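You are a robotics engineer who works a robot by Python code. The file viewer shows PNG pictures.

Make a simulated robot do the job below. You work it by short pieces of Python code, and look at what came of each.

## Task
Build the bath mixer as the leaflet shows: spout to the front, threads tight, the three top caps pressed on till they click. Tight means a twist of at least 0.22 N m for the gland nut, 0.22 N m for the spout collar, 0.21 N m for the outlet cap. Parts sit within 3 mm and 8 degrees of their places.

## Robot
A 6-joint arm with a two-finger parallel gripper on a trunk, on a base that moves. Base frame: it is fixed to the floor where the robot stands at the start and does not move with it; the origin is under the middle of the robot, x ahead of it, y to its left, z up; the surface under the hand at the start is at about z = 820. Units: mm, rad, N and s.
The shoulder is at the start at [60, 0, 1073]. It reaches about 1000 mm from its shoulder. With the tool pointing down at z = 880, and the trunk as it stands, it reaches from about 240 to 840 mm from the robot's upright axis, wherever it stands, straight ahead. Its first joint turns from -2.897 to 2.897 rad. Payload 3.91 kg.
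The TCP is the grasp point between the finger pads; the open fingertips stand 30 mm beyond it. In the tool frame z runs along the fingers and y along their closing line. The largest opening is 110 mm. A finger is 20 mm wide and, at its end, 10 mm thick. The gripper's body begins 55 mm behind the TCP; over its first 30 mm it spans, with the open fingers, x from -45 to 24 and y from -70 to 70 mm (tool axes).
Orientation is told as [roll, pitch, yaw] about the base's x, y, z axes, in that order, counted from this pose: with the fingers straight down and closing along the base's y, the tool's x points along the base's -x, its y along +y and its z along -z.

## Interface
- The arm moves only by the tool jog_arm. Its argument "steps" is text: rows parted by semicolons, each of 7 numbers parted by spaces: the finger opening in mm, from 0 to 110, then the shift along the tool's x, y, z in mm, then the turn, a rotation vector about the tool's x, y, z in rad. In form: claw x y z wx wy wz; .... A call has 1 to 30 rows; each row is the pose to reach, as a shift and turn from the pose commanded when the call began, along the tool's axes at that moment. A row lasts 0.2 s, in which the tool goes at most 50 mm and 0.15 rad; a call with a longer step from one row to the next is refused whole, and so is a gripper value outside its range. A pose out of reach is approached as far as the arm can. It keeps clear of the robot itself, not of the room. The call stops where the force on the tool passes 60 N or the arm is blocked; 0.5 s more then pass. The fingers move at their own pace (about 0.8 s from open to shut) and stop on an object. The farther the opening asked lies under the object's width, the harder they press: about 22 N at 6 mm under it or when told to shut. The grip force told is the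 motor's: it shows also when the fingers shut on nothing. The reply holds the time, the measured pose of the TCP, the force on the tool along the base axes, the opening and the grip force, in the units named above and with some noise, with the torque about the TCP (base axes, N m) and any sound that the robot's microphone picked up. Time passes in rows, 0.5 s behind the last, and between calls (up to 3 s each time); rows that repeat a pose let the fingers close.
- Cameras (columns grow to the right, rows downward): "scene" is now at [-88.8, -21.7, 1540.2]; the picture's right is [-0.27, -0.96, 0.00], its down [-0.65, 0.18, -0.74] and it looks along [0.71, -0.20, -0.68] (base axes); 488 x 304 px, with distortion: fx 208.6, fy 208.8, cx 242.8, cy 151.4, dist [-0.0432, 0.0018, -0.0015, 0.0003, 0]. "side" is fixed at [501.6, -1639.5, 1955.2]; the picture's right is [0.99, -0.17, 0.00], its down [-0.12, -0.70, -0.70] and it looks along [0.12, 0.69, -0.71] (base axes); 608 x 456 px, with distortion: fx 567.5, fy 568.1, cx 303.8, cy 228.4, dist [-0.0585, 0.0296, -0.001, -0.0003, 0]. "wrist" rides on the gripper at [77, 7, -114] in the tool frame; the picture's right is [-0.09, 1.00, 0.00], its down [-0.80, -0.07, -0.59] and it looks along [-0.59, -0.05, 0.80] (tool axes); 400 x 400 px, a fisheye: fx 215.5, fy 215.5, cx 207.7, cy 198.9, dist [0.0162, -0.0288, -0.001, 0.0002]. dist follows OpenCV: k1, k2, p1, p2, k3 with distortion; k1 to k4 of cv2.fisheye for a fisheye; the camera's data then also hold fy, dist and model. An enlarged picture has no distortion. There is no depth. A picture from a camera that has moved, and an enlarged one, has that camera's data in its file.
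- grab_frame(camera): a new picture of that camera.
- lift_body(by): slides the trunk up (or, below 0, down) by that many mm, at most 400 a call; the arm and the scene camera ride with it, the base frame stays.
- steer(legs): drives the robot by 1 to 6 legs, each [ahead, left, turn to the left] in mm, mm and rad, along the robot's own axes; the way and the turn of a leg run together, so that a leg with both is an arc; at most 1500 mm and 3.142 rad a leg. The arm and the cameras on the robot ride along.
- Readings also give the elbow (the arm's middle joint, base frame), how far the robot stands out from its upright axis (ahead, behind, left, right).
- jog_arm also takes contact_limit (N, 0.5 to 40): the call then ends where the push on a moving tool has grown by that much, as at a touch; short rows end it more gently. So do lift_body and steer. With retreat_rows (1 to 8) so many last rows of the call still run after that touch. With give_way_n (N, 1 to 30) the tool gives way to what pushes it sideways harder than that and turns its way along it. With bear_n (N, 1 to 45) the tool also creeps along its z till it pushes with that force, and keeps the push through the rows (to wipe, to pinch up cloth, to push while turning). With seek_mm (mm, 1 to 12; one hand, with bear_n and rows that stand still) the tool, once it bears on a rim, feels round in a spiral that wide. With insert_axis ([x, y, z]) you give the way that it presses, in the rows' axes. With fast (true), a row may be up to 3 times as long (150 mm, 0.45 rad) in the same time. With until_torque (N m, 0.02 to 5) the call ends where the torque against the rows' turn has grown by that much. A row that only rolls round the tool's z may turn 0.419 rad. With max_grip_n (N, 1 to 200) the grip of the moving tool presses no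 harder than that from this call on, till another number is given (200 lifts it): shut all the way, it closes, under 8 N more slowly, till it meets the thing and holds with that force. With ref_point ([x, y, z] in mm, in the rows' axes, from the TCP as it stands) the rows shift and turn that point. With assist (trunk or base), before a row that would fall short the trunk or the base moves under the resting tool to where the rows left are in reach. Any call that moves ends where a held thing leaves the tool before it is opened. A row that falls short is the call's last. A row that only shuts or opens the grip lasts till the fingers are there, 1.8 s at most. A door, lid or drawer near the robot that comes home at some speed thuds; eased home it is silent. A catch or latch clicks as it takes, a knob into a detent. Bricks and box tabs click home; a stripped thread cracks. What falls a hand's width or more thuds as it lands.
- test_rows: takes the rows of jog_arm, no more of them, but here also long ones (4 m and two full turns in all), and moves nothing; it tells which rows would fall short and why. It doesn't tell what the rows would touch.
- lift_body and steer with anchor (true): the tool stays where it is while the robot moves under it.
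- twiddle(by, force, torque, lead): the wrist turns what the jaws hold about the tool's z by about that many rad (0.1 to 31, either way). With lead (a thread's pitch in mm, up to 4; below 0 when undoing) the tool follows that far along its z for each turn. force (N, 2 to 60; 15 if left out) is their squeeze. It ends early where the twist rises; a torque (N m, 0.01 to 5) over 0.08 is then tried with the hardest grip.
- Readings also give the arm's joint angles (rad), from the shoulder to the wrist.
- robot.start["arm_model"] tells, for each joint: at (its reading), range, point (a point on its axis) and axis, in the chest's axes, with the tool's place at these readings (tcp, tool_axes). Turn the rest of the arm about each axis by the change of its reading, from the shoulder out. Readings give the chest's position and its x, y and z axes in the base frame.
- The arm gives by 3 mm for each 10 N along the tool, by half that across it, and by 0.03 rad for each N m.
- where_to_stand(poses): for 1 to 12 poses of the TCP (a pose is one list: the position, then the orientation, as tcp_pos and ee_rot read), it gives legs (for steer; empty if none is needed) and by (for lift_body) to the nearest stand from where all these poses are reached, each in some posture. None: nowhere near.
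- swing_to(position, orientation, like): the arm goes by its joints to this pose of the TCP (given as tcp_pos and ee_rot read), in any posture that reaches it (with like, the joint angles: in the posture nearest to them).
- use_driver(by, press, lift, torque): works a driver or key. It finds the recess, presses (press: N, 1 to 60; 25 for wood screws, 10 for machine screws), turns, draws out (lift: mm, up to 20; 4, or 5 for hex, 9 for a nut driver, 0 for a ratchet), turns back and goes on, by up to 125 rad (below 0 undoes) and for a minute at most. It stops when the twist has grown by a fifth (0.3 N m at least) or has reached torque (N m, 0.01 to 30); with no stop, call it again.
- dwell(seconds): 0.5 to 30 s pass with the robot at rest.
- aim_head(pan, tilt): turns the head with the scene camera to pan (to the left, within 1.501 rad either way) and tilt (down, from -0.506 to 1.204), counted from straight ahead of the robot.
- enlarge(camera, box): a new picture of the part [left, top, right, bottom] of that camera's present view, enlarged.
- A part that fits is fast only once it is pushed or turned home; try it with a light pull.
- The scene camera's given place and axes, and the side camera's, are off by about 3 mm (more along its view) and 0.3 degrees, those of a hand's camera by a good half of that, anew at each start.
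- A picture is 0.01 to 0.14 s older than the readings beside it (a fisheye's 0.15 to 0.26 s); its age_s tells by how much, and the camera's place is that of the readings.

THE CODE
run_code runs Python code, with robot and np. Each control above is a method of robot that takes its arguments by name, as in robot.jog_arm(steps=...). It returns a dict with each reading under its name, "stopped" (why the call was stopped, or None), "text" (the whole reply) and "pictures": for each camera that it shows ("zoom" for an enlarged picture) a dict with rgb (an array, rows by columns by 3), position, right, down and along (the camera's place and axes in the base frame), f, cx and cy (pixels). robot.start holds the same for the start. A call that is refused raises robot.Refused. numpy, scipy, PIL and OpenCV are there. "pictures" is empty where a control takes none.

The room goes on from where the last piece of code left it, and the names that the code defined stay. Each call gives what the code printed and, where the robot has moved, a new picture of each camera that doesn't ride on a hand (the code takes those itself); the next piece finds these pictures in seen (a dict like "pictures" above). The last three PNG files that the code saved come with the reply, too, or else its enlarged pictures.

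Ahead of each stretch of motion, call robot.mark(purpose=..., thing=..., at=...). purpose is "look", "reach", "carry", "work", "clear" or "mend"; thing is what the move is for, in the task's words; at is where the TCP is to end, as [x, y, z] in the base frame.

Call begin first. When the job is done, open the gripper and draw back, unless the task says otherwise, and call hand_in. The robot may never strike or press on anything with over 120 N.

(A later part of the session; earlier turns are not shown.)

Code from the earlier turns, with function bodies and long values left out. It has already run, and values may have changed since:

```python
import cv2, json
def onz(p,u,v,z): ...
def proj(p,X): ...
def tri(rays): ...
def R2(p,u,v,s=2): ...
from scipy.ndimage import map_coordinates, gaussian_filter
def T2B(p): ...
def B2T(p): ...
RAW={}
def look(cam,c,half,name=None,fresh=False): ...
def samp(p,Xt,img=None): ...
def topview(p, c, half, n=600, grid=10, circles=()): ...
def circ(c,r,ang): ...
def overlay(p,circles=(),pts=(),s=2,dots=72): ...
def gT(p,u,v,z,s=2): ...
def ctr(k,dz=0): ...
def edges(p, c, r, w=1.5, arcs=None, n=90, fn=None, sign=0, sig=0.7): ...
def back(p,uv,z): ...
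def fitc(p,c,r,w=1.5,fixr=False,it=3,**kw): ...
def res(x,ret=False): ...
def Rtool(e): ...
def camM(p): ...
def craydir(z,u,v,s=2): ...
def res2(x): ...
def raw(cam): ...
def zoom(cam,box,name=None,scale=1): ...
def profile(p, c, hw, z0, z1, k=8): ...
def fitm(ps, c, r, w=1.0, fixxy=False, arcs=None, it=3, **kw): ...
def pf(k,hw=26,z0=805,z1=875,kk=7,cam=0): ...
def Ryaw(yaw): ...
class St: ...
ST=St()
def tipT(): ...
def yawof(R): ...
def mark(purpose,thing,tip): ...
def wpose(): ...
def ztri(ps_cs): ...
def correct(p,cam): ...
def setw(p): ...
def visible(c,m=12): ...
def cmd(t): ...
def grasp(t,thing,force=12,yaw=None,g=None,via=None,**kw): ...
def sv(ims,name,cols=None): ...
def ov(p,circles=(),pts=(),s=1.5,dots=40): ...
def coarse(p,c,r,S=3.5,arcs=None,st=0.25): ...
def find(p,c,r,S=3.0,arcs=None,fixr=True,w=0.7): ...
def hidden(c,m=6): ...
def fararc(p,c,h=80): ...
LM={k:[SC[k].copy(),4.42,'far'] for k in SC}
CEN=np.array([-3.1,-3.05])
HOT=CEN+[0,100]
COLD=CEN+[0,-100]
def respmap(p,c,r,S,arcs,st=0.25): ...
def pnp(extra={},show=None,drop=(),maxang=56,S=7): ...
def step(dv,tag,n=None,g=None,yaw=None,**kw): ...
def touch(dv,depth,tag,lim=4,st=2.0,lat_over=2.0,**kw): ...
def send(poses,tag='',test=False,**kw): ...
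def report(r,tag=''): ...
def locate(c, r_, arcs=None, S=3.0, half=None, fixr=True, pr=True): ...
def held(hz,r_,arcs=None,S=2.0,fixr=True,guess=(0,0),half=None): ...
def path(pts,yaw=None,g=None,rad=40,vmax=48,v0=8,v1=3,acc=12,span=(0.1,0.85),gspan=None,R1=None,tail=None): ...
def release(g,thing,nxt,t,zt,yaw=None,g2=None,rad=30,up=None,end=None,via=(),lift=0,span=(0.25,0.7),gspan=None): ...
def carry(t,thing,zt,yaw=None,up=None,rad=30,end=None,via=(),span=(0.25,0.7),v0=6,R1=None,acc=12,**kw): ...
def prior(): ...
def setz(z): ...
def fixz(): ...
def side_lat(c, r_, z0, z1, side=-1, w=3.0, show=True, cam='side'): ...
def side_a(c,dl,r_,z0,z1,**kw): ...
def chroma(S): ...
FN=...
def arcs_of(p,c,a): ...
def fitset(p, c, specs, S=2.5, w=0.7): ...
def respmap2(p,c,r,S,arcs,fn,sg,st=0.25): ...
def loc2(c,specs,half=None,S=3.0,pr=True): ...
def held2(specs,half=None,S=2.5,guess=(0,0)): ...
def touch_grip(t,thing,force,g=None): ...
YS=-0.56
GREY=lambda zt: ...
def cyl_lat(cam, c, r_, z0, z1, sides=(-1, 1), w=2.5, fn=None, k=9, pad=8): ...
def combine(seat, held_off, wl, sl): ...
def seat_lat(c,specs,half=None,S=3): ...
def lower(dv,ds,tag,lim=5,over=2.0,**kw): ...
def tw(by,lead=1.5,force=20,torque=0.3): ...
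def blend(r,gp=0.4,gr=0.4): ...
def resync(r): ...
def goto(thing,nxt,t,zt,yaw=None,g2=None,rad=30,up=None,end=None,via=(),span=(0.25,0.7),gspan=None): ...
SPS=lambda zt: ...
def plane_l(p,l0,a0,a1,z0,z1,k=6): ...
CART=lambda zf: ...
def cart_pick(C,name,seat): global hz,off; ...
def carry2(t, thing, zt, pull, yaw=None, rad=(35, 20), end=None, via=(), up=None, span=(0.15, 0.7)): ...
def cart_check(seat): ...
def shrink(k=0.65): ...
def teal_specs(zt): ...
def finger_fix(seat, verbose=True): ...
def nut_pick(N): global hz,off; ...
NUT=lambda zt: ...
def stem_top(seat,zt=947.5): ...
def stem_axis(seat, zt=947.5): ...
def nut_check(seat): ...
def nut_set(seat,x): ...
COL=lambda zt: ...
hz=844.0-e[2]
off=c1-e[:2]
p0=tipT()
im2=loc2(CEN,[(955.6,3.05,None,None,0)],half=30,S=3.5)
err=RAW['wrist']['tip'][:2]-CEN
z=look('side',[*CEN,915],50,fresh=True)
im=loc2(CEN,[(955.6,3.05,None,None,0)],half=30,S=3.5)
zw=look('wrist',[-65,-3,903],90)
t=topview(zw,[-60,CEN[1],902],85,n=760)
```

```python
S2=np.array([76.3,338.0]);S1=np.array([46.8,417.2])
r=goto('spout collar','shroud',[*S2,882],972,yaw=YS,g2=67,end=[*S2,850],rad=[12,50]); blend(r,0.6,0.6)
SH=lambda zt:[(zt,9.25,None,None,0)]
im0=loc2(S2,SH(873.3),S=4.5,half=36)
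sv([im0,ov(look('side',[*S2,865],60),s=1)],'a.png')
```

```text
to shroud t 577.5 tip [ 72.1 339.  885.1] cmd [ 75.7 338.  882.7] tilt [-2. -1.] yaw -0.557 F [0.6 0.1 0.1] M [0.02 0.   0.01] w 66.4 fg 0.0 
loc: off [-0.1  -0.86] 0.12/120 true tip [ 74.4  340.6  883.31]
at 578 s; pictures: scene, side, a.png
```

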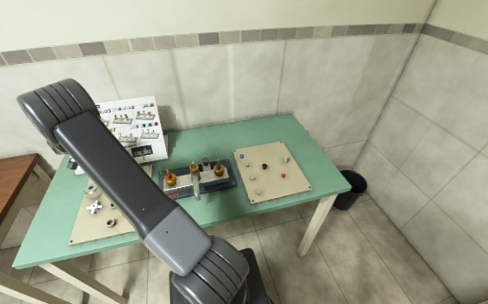

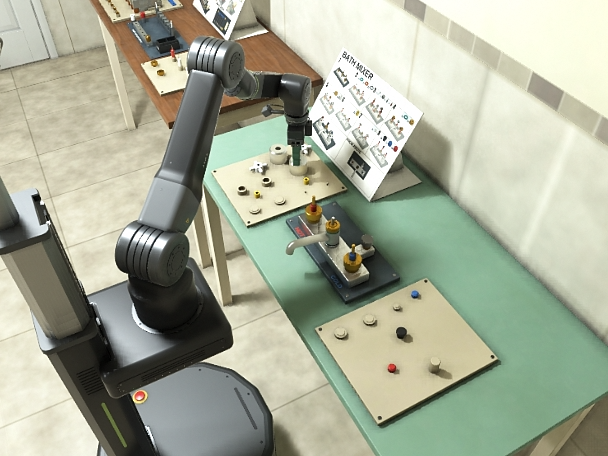

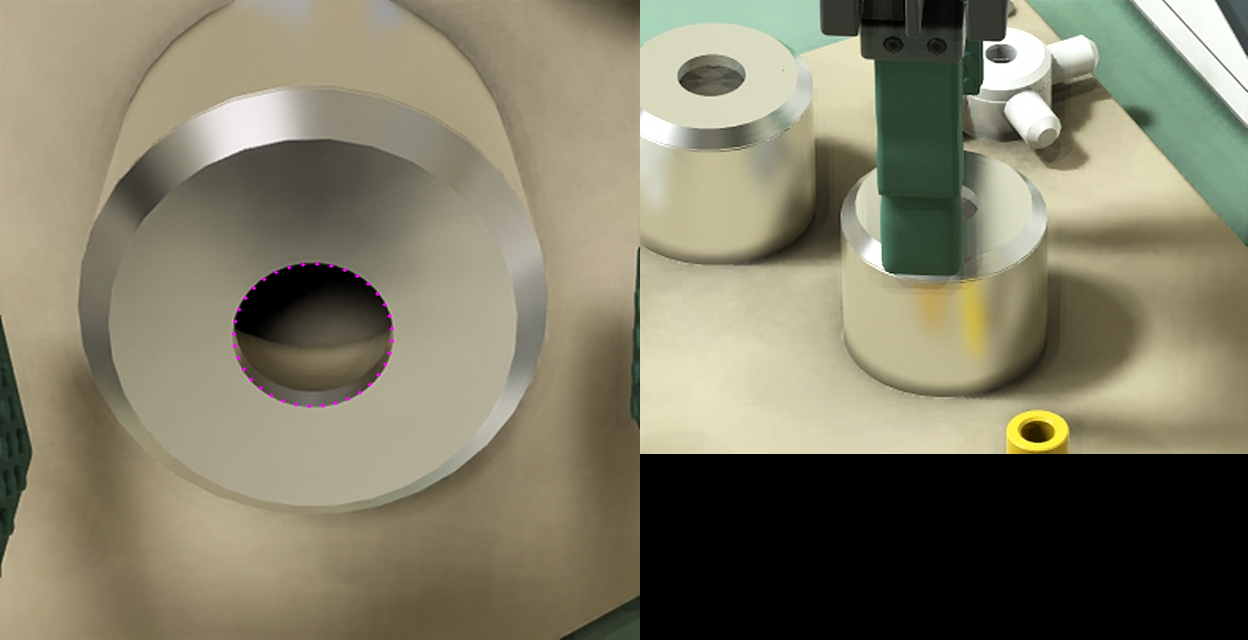

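```python
def shroud_go(S,seat,zt,up,rad):
    global hz,off
    shrink(0.8)
    r=grasp([*S,850],'shroud',force=20,g=64,via=cmd([*S,872]))
    assert r['grip_width']>50
    e=prior(); hz=873.3-e[2]; print('hz',hz)
    c1,im1=held2(SH(hz),S=3.5,half=36); off=c1-e[:2]
    r=carry([seat[0]-off[0],seat[1]-off[1],953.5-hz],'shroud',zt,up=up,end=[*seat,883],rad=rad); blend(r)
    return shroud_check(seat)
def shroud_check(seat):
    e=prior(); c1,im1=held2(SH(hz),S=3.5,half=36); off=c1-e[:2]
    wl=stem_top(seat); sl=cyl_lat('side',seat,27.5,e[2]+hz-30,e[2]+hz-12,w=4.5); x=combine(seat,off,wl,sl)
    sv([im1,wl[2],sl[2],ov(look('side',[*seat,915],50),s=1)],'a.png',2); return x
STEM={'hot':stem_axis(HOT),'cold':stem_axis(COLD)}; print({k:v-s for (k,v),s in zip(STEM.items(),(HOT,COLD))})
LM.pop('sh2',None)
x=shroud_go(S2,HOT,990,975,[60,18])
```

```text
{'hot': array([-0.42 ,  0.458]), 'cold': array([-0.354,  0.658])}
grasp shroud t 580.2 tip [ 73.2 335.5 851. ] cmd [ 76.3 336.5 850.2] tilt [-1. -4.] yaw -0.557 F [-0.9 -0.3  0.6] M [0.02 0.03 0.01] w 53.8 fg 21.8 
hz 23.869321695979238
held: off [ 0.38 -0.31] 0.17/120 at [ 75.71 335.98]
carry shroud t 583.8 tip [ -5.8  95.7 929.7] cmd [ -4.1  97.3 930.3] tilt [-1. -4.] yaw -0.557 F [-0.3 -0.3 -0.3] M [ 0.02 -0.02 -0.01] w 53.8 fg 22.0 
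held: off [ 0.36 -0.37] 0.16/119 at [-3.42 96.15]
  seat seen at [-1.08  0.08] -0.07/115 lateral 0.56
  side outline offsets [-0.6 -0.7] along [ 0.87 -0.49]
part - seat [-0.67  0.14]  (by the readings [-0.32 -0.8 ] )
at 584 s; pictures: scene, side, a.png
```

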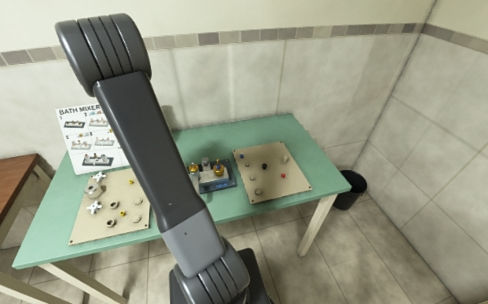

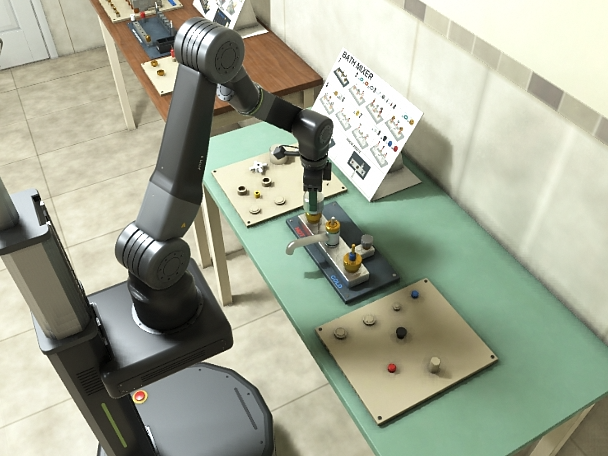

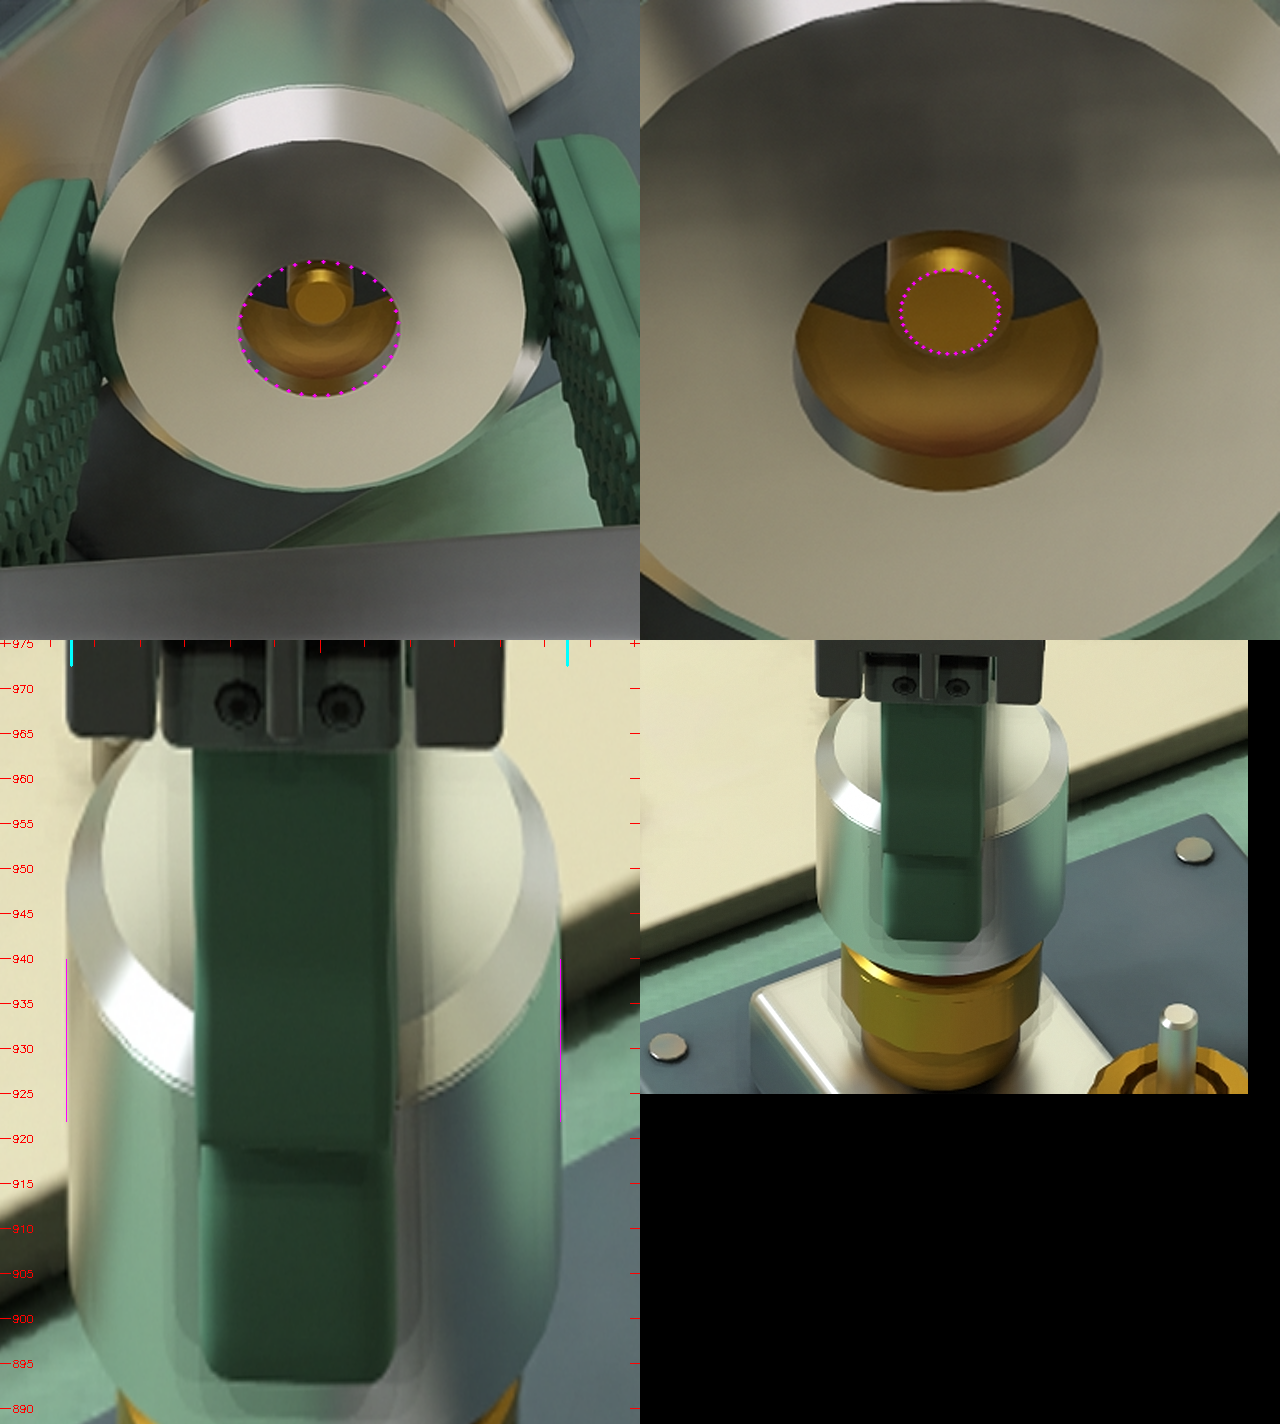

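```python
def shroud_set(seat,dv):
    ds=[1.5,4,8,13,18,23,27,30,32.5,35,38,41,43,44.5,46,47.5,49,50.5,52]
    r=lower(dv,ds,'set shroud',lim=7,over=3)
    e=prior(); print('shroud top',e[2]+hz)
    sv([ov(look('wrist',[*seat,910],40),s=1.5),profile(look('side',[*seat,885],48),seat,32,830,940,7)],'a.png')
shroud_set(HOT,[0.15,0.1])
```

```text
set shroud t 588.1 tip [ -3.9  96.3 886.2] cmd [ -4.   96.9 879.9] tilt [-3. -4.] yaw -0.558 F [ 0.2 -0.5 -0.2] M [ 0.05 -0.02 -0.04] w 53.8 fg 22.6 | STOP: stopped in row 19: the force on the tool changed by as much as was ask
shroud top 908.2980961632552
at 588 s; pictures: scene, side, a.png
```

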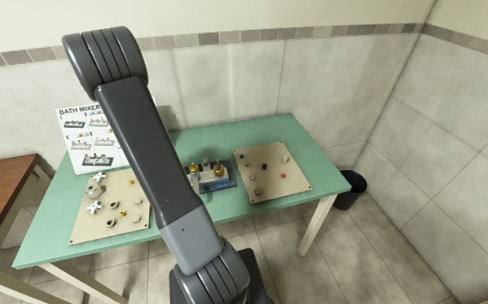

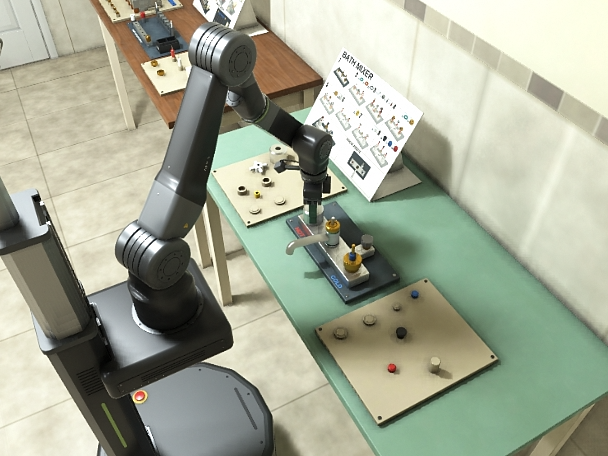

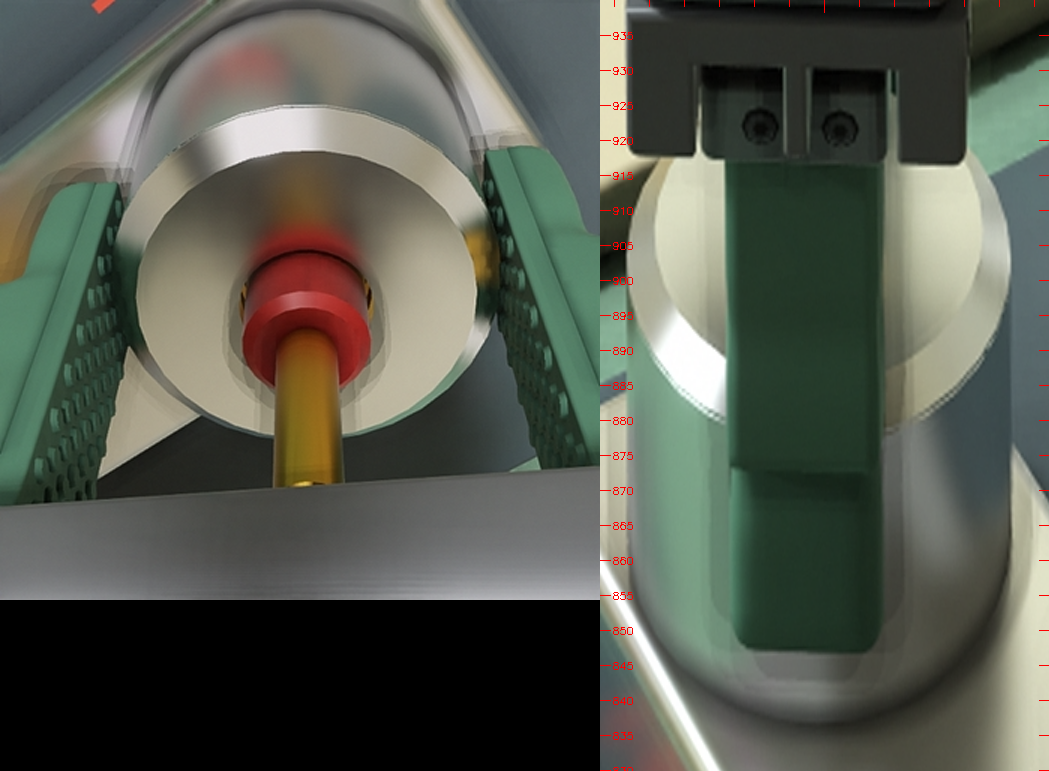

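```python
fixz()
r=release(66,'shroud','shroud',[*S1,882],965,g2=67,yaw=YS,end=[*S1,850],rad=[14,50]); blend(r)
im0=loc2(S1,SH(873.3),S=4.5,half=36)
assert np.linalg.norm(RAW['wrist']['tip'][:2]-S1)<4
LM.pop('sh1',None)
x=shroud_go(S1,COLD,994,994,[90,20])
```

```text
open t 588.8 tip [ -5.6  96.8 884.8] cmd [ -4.   96.9 885.2] tilt [-1. -4.] yaw -0.557 F [-0.   1.2  1.2] M [-0.02  0.02 -0.01] w 66.3 fg 0.1 
   > mean force: [0.11, 0.33, 0.06]
to shroud t 592.5 tip [ 46.9 416.9 882.3] cmd [ 46.2 417.2 882.7] tilt [ 1. -3.] yaw -0.557 F [-0.1 -0.1  0.6] M [ 0.04 -0.03 -0.03] w 66.3 fg 0.1 
loc: off [0.38 0.29] 0.00/117 true tip [ 48.57 417.32 880.58]
grasp shroud t 594.9 tip [ 43.4 416.1 852.3] cmd [ 45.5 417.1 851.5] tilt [-1. -2.] yaw -0.559 F [-0.3 -0.7 -0.5] M [-0.03 -0.01 -0.02] w 54.3 fg 22.1 
hz 22.581529978806998
held: off [ 2.43 -1.65] 0.14/120 at [ 47.59 415.36]
carry shroud t 600.3 tip [  -8.3 -100.4  930.8] cmd [  -6.1 -101.4  931.6] tilt [ 2. -1.] yaw -0.559 F [ 0.3  0.4 -0.7] M [0.02 0.02 0.03] w 54.3 fg 22.0 
held: off [ 2.41 -1.7 ] 0.14/117 at [  -3.94 -101.71]
  seat seen at [-0.85  1.13] 0.05/116 lateral -0.41
  side outline offsets [-1.8 -2. ] along [ 0.81 -0.58]
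part - seat [-1.43  1.27]  (by the readings [-0.84  1.34] )
at 600 s; pictures: scene, side, a.png
```

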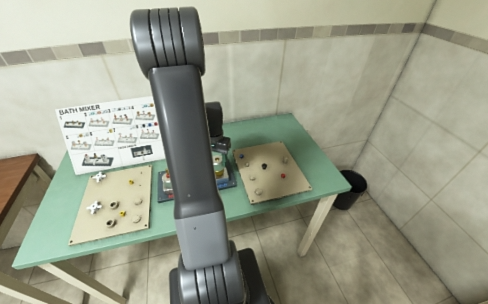

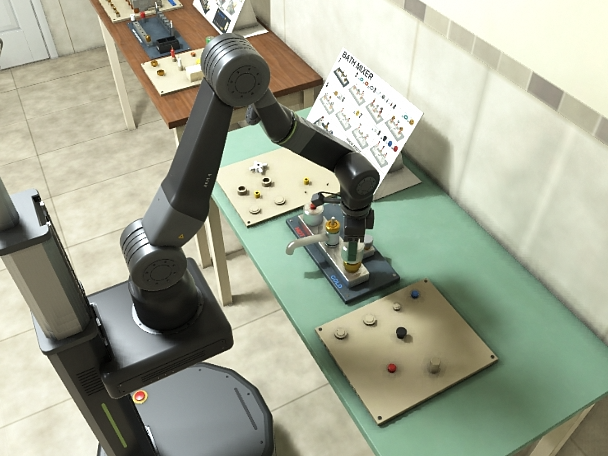

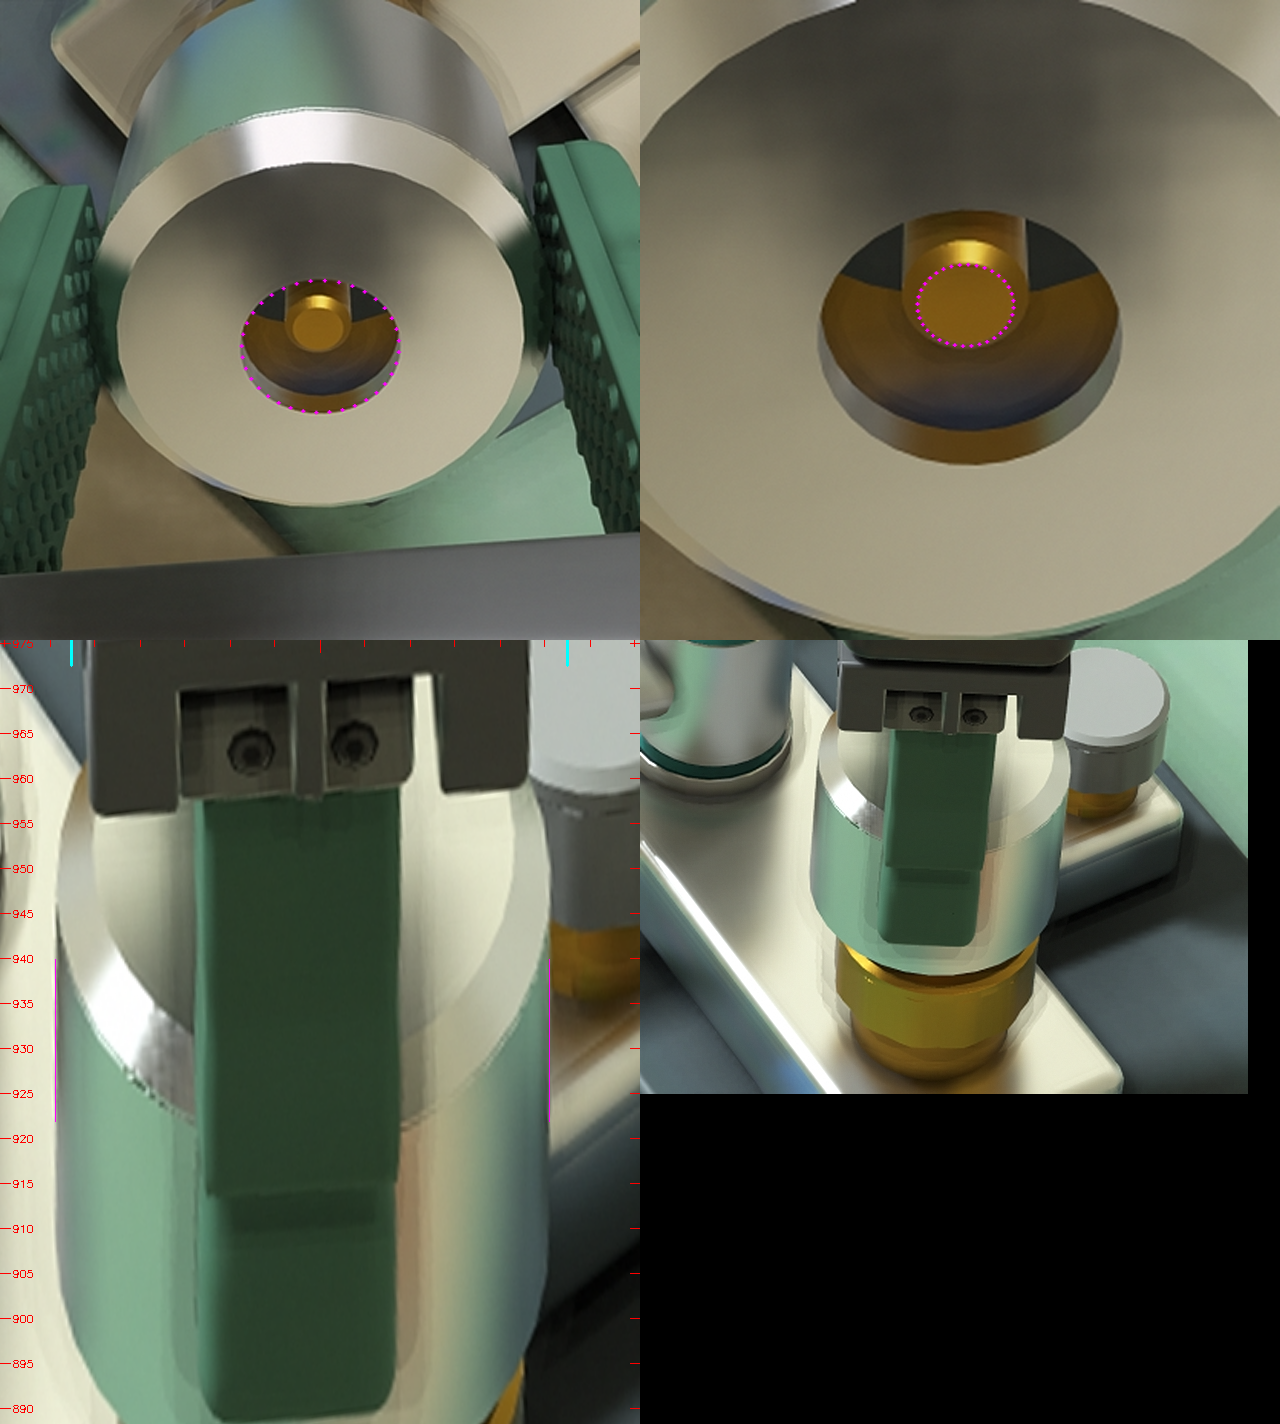

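```python
shroud_set(COLD,[0.8,-0.8])
```

```text
set shroud t 604.3 tip [  -6.6 -102.5  886.9] cmd [  -5.5 -101.7  884.1] tilt [ 2. -1.] yaw -0.559 F [-0.9 -0.9  0.3] M [0.03 0.03 0.02] w 54.3 fg 22.2 | STOP: stopped in row 17: the force on the tool changed by as much as was ask
shroud top 907.7647778256302
at 604 s; pictures: scene, side, a.png
```

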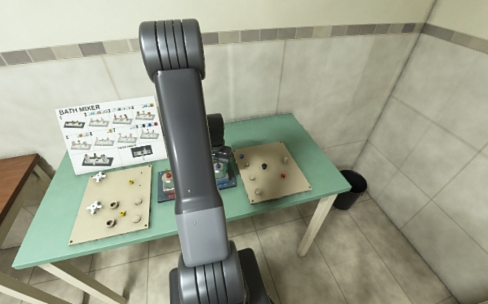

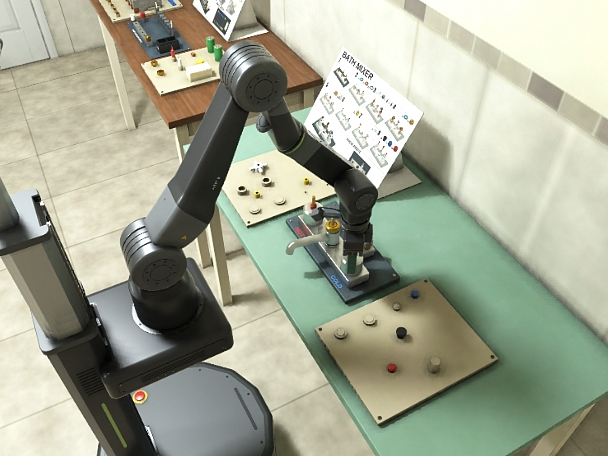

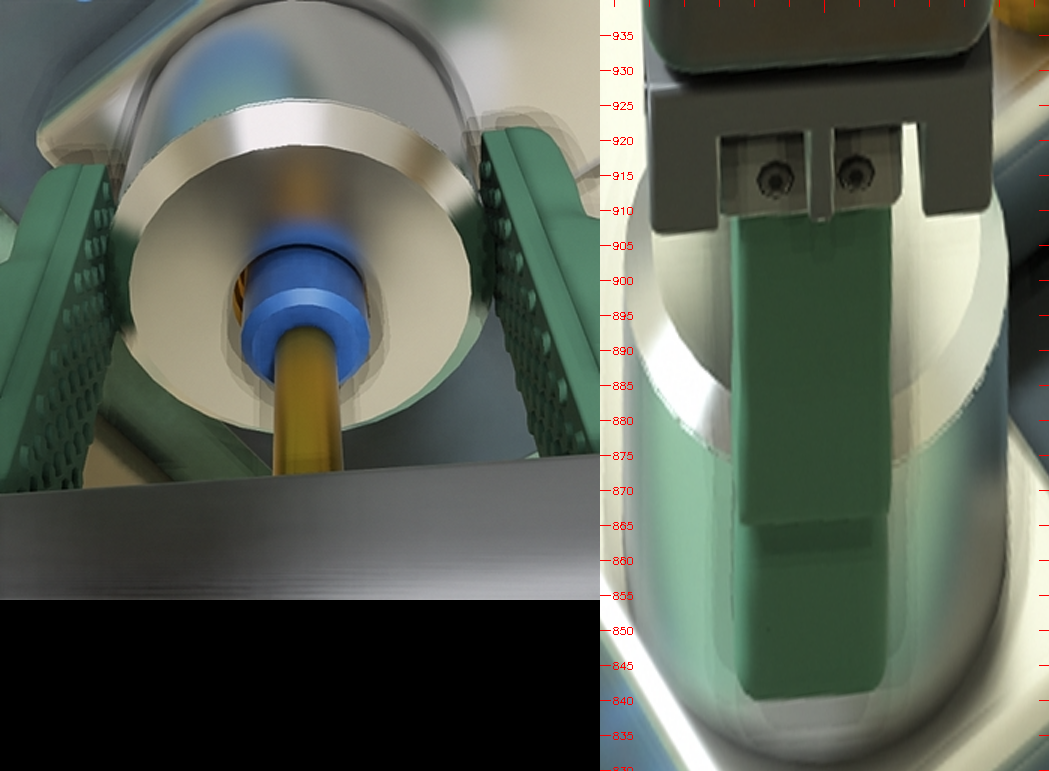

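```python
fixz()
P1=np.array([-86.0,289.2]);P2=np.array([70.0,274.0]); YP=-0.08
r=release(66,'shroud','yellow spacer',[*P1,854],975,g2=27,yaw=YP,end=[*P1,833],rad=[16,70]); blend(r)
SPC=lambda zt:[(zt-0.3,8.15,[(-80,80)],'gold',-1),(zt,5.3,None,None,0)]
im0=loc2(P1,SPC(845.4),S=4.5,half=22)
raw('side'); z=look('side',[*P2,845],22); c_,r_,e_,q=find(z,[*P2,845.1],8.2,2.5,arcs=fararc(z,P2)); print(c_); P2=c_[:2]
sv([im0,profile(look('side',[*COLD,905],52),COLD,32,830,955,5),profile(look('side',[*HOT,905],52),HOT,32,830,955,5)],'a.png')
```

```text
open t 605.1 tip [  -6.6 -102.3  886.9] cmd [  -5.5 -101.7  885.9] tilt [1. 0.] yaw -0.558 F [ 0.5  0.3 -0.1] M [ 0.01 -0.   -0.01] w 66.3 fg 0.1 
   > mean force: [-0.12, 0.22, 0.65]
to yellow spacer t 610.0 tip [-88.2 290.1 856. ] cmd [-86.6 289.2 854.7] tilt [ 2. -4.] yaw -0.083 F [-0.7  0.   0.1] M [-0.01 -0.03  0.02] w 27.3 fg 0.0 
loc: off [ 1.53 -1.08] 0.09/54 -0.14/95 true tip [-87.35 291.49 854.16]
[ 70.112 273.94  845.1  ]
at 610 s; pictures: scene, side, a.png
```

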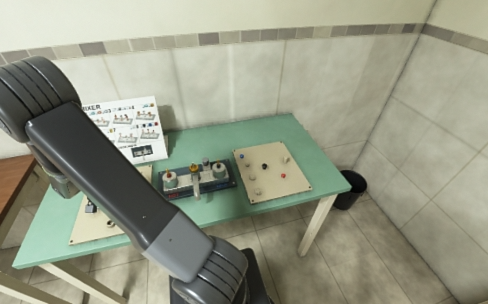

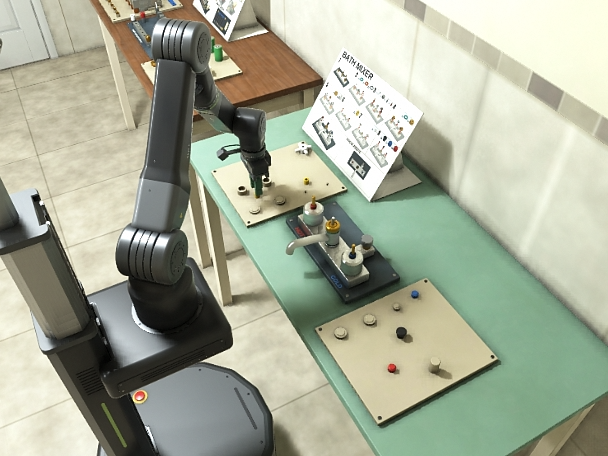

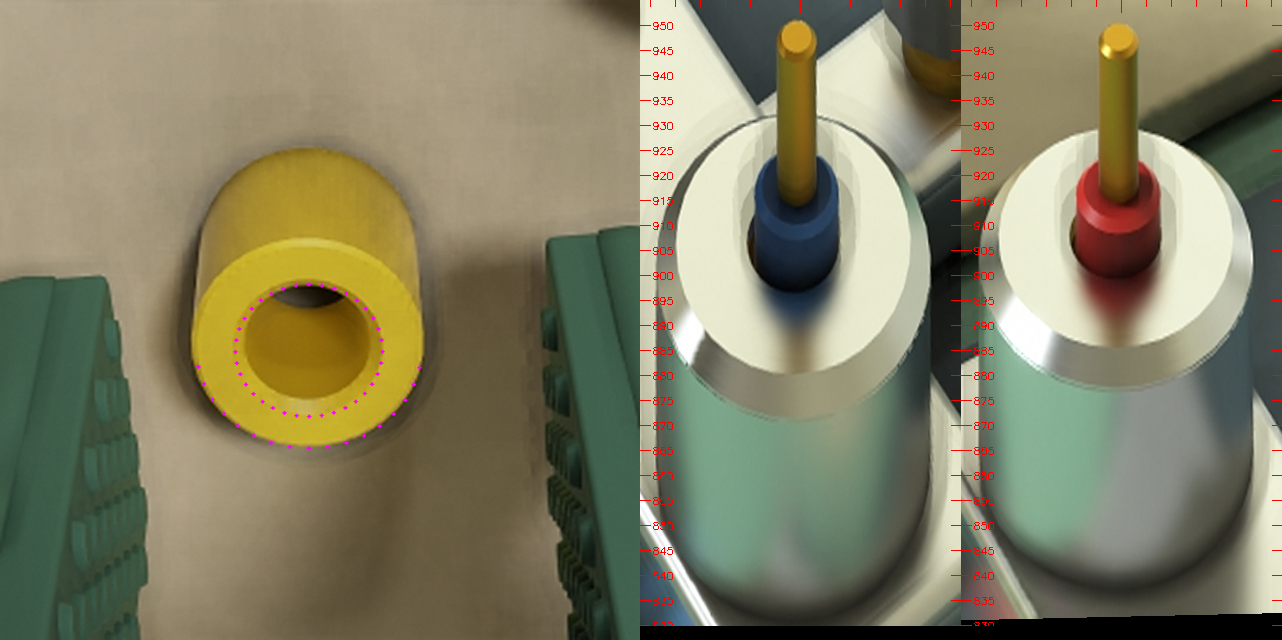

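```python
SPC=lambda zt:[(zt-0.3,8.2,[(-60,60)],'gold',-1),(zt-0.8,4.5,None,None,0),(zt-15.0,8.2,[(130,230)],'gold',-1)]
def stem_check(seatname,off,r_,z0,z1,fn,extra=None,sides=(-1,)):
    # held part against the stem: across the jaws by the hand camera, along them by the side camera
    seat=STEM[seatname]; tip=RAW['wrist']['tip']
    wl=cyl_lat('wrist',seat,4.0,*(extra or (922,932)),w=3.5,pad=10)
    sl=cyl_lat('side',seat,r_,z0,z1,sides=sides,w=3.5,fn=fn,k=12)
    return combine(seat,off,wl,sl),wl[2],sl[2]
def spacer_go(P,name,zt,up,rad):
    global hz,off
    im0=loc2(P,SPC(845.4),S=4.5,half=22); shrink(0.7)
    r=grasp([*P,833.3],'yellow spacer',force=15,g=24)
    assert r['grip_width']>12
    e=prior(); hz=845.4-e[2]; print('hz',hz)
    c1,im1=held2(SPC(hz),S=3.5,half=22); off=c1-e[:2]; seat=STEM[name]
    r=carry([seat[0]-off[0],seat[1]-off[1],952+15.4-hz],'yellow spacer',zt,up=up,end=[*seat,920],rad=rad); blend(r)
    return spacer_check(name)
def spacer_check(name):
    e=prior(); c1,im1=held2(SPC(hz),S=3.5,half=24); off=c1-e[:2]
    x,a,b=stem_check(name,off,8.2,e[2]+hz-12,e[2]+hz-3,'gold')
    sv([im1,a,b,ov(look('side',[*STEM[name],950],24),s=1)],'a.png',2); return x
STEM={'hot':stem_axis(HOT),'cold':stem_axis(COLD)}; print({k:v-s for (k,v),s in zip(STEM.items(),(HOT,COLD))})
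LM.pop('sp1',None)
x=spacer_go(P1,'hot',978,960,[60,16])
```

```text
{'hot': array([-0.422,  0.422]), 'cold': array([-0.372,  0.637])}
loc: off [ 1.27 -1.16] 0.22/40 0.07/117 0.58/20 true tip [-87.09 291.57 854.16]
grasp yellow spacer t 613.1 tip [-87.6 286.9 835.9] cmd [-85.8 287.9 833.9] tilt [-4.  0.] yaw -0.083 F [ 0.6  0.3 -0.2] M [0.01 0.02 0.  ] w 14.7 fg 13.4 
hz 11.364838299155508
held: off [ 0.01 -0.12] 0.24/40 0.07/103 0.63/3 at [-85.13 287.5 ]
carry yellow spacer t 616.6 tip [ -5.7  97.  957.1] cmd [ -4.1  97.5 956.7] tilt [-1.  4.] yaw -0.082 F [-0.4 -0.7  0.2] M [-0.01 -0.03 -0.01] w 14.7 fg 13.8 
held: off [ 0.04 -0.2 ] 0.07/40 0.07/103 0.53/19 at [-3.68 97.46]
  wrist outline offsets [-0.35 -0.3 ] along [-0.16 -0.99]
  side outline offsets [1.9] along [ 0.87 -0.49]
part - seat [ 1.87 -0.56]  (by the readings [-0.16  0.09] )
at 617 s; pictures: scene, side, a.png
```

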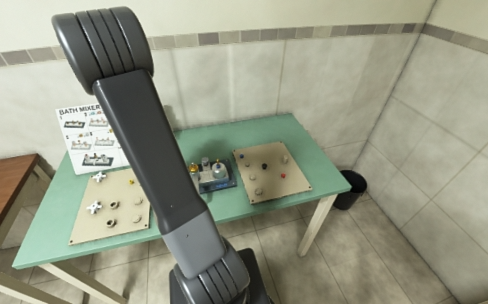

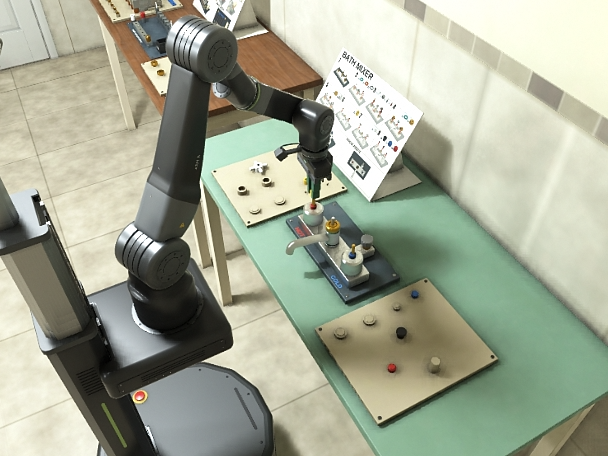

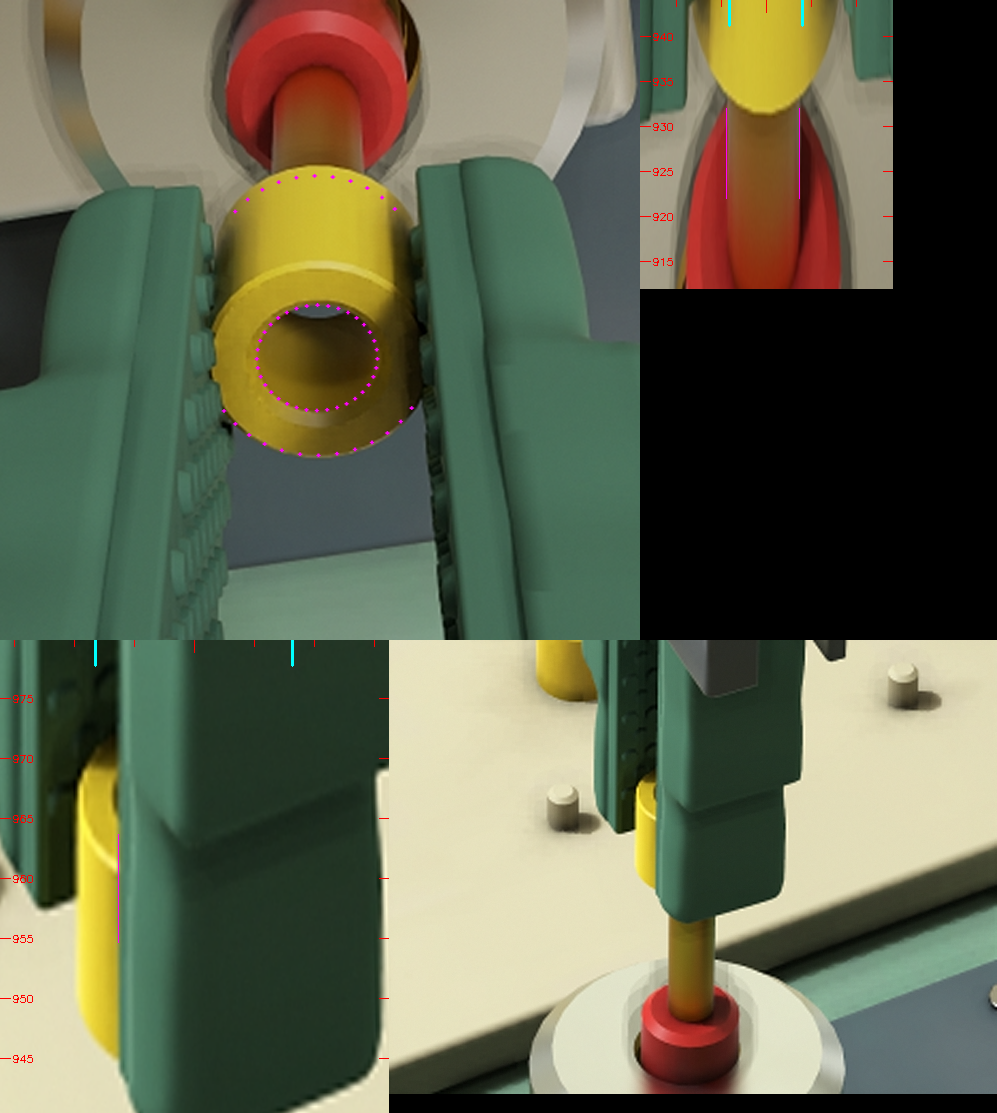

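```python
def cyl_lat(cam,c,r_,z0,z1,sides=(-1,1),w=2.5,fn=None,k=9,pad=8):
    c=np.array(c[:2],float); p=look(cam,[c[0],c[1],(z0+z1)/2],r_+10+abs(z1-z0)/2)
    d=B2T(p['position'])[:2]-c; D=np.linalg.norm(d); d/=D; e=np.array([-d[1],d[0]]); rr=r_/np.sqrt(1-(r_/D)**2)
    o=np.arange(-w,w,0.05); zz=np.linspace(z0,z1,21); img=gaussian_filter(np.asarray(p['rgb'],float),(.7,.7,0)); G=[]
    for sd in sides:
        Z,S_=np.meshgrid(zz,o+sd*rr,indexing='ij'); im=samp(p,np.stack([c[0]+S_*e[0],c[1]+S_*e[1],Z],-1),img)
        g=np.maximum(-sd*np.gradient(FN[fn](im),axis=1),0) if fn else np.linalg.norm(np.gradient(im,axis=1),axis=2)
        G.append(gaussian_filter(np.median(g,0),2))
    i0=sum(gaussian_filter(np.sqrt(g),5) for g in G).argmax(); offs=[]
    for g in G:
        a=max(0,i0-10); offs.append(o[a+g[a:i0+11].argmax()])
    pim=profile(p,c,r_+pad,z0-r_-6,z1+r_+8,k)
    for sd,of in zip(sides,offs):
        x=int((of+sd*rr+r_+pad)*k); cv2.line(pim,(x,int((r_+8)*k)),(x,int((z1+r_+8-z0)*k)),(255,0,255),1)
    for sx in (-1,1): x=int((sx*rr+r_+pad)*k); cv2.line(pim,(x,0),(x,25),(0,255,255),2)
    print('  %s outline offsets'%cam,np.round(offs,2),'along',e.round(2)); return float(np.mean(offs)),e,pim
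SPC=lambda zt:[(zt-0.3,8.25,[(-60,60)],'gold',-1),(zt-0.8,4.5,None,None,0),(zt-16.0,8.25,[(130,230)],'gold',-1)]
x=spacer_check('hot')
def spacer_set(name,x):
    ds=[0.5,1.2,2.1,3.1,4.2,5.4,6.8,8.5,11,15,20,25,29,31.5,33,34.5,36,37.5,39,40.5]
    r=lower(-x*0.9,ds,'set spacer',lim=6,over=1.5); seat=STEM[name]
    e=prior(); print('spacer top',e[2]+hz)
    sv([ov(look('wrist',[*seat,e[2]+10],28),s=1.5),profile(look('side',[*seat,930],36),seat,22,890,965,8)],'b.png')
if abs(x[0]+1.7)<0.6 and abs(x[1])<0.7: spacer_set('hot',x)
```

```text
held: off [-0.17 -0.21] 0.09/40 0.18/105 0.35/33 at [-3.89 97.46]
  wrist outline offsets [-0.35 -0.3 ] along [-0.16 -0.99]
  side outline offsets [-2.15] along [ 0.87 -0.49]
part - seat [-2.42  0.08]  (by the readings [-0.37  0.08] )
at 617 s; pictures: a.png
```

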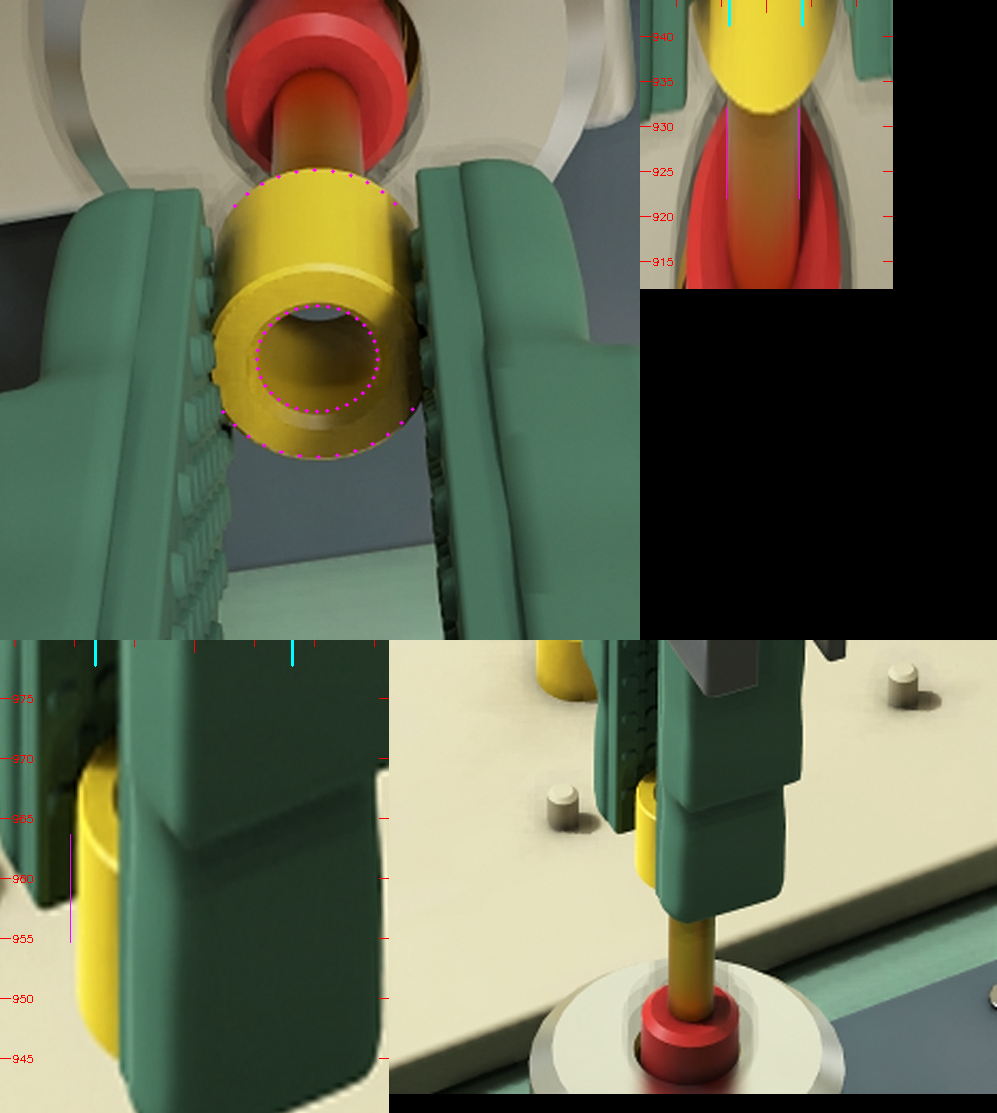

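```python
spacer_set('hot',np.array([-1.7,0.0]))
```

```text
set spacer t 620.9 tip [ -5.   95.6 923.1] cmd [ -2.6  97.4 919.7] tilt [-1.  4.] yaw -0.082 F [ 0.  -0.2 -0.2] M [ 0.01 -0.   -0.04] w 14.7 fg 13.9 | STOP: stopped in row 19: the force on the tool changed by as much as was ask
spacer top 932.5455823189609
at 621 s; pictures: scene, side, b.png
```

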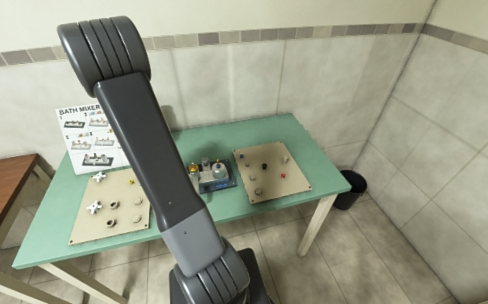

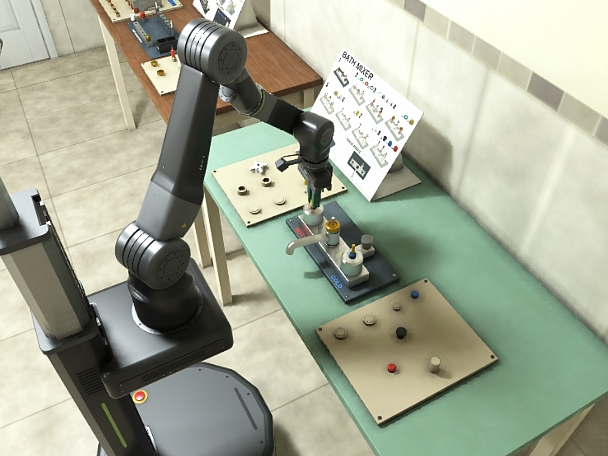

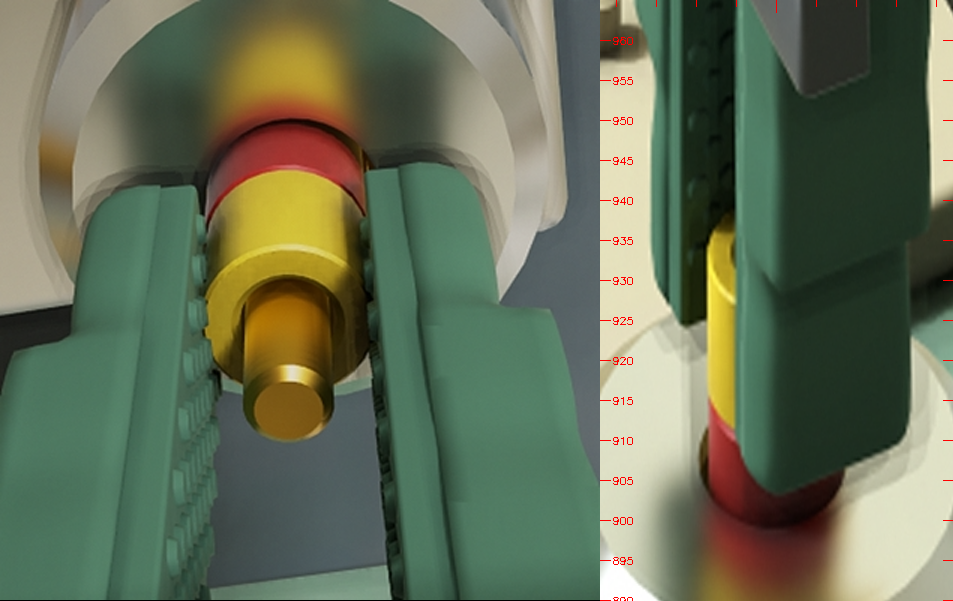

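```python
fixz()
def spacer_check(name):
    e=prior(); c1,im1=held2(SPC(hz),S=3.5,half=24); off=c1-e[:2]
    x,a,b=stem_check(name,off,8.25,e[2]+hz-6,e[2]+hz-1,'lum')
    sv([im1,a,b,ov(look('side',[*STEM[name],950],24),s=1)],'a.png',2); return x
r=release(25,'yellow spacer','yellow spacer',[*P2,854],962,g2=27,yaw=YP,end=[*P2,833],rad=[12,45]); blend(r)
im0=loc2(P2,SPC(845.4),S=4.5,half=22)
assert np.linalg.norm(RAW['wrist']['tip'][:2]-P2)<4
x=spacer_go(P2,'cold',980,980,[90,16])
```

```text
open t 621.6 tip [ -4.4  96.3 922.5] cmd [ -2.6  97.4 922.1] tilt [-1.  4.] yaw -0.082 F [-0.2 -0.3 -0.3] M [ 0.02 -0.02 -0.02] w 24.7 fg 0.1 
   > mean force: [0.39, 0.28, 0.21]
to yellow spacer t 624.7 tip [ 69.1 274.6 856.2] cmd [ 69.5 273.9 854.7] tilt [-2.  0.] yaw -0.082 F [-0.3  0.2 -0.5] M [ 0.03  0.03 -0.01] w 26.9 fg 0.0 
loc: off [0.7 0.2] 0.19/40 0.05/118 0.12/33 true tip [ 70.11 274.61 854.53]
loc: off [0.7 0.2] 0.19/40 0.05/118 0.12/33 true tip [ 70.11 274.61 854.53]
grasp yellow spacer t 626.8 tip [ 67.8 272.8 835.9] cmd [ 69.8 273.7 833.6] tilt [-2.  3.] yaw -0.083 F [-0.2  0.8  0.2] M [ 0.03  0.04 -0.01] w 14.7 fg 11.2 
hz 11.444684995339799
held: off [ 2.41 -0.34] 0.19/40 0.07/110 0.19/33 at [ 72.05 272.9 ]
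carry yellow spacer t 631.6 tip [ -10.  -103.4  956.1] cmd [  -6.5 -102.1  956.7] tilt [0. 1.] yaw -0.083 F [ 0.4  0.6 -1.2] M [-0.02  0.02 -0.03] w 14.9 fg 12.1 
held: off [ 2.47 -0.28] 0.00/40 0.14/103 0.30/33 at [  -5.3  -102.94]
  wrist outline offsets [-0.25 -0.05] along [-0.14 -0.99]
  side outline offsets [-1.75] along [ 0.81 -0.58]
part - seat [-2.56 -0.57]  (by the readings [-1.83 -0.53] )
at 632 s; pictures: scene, side, a.png
```

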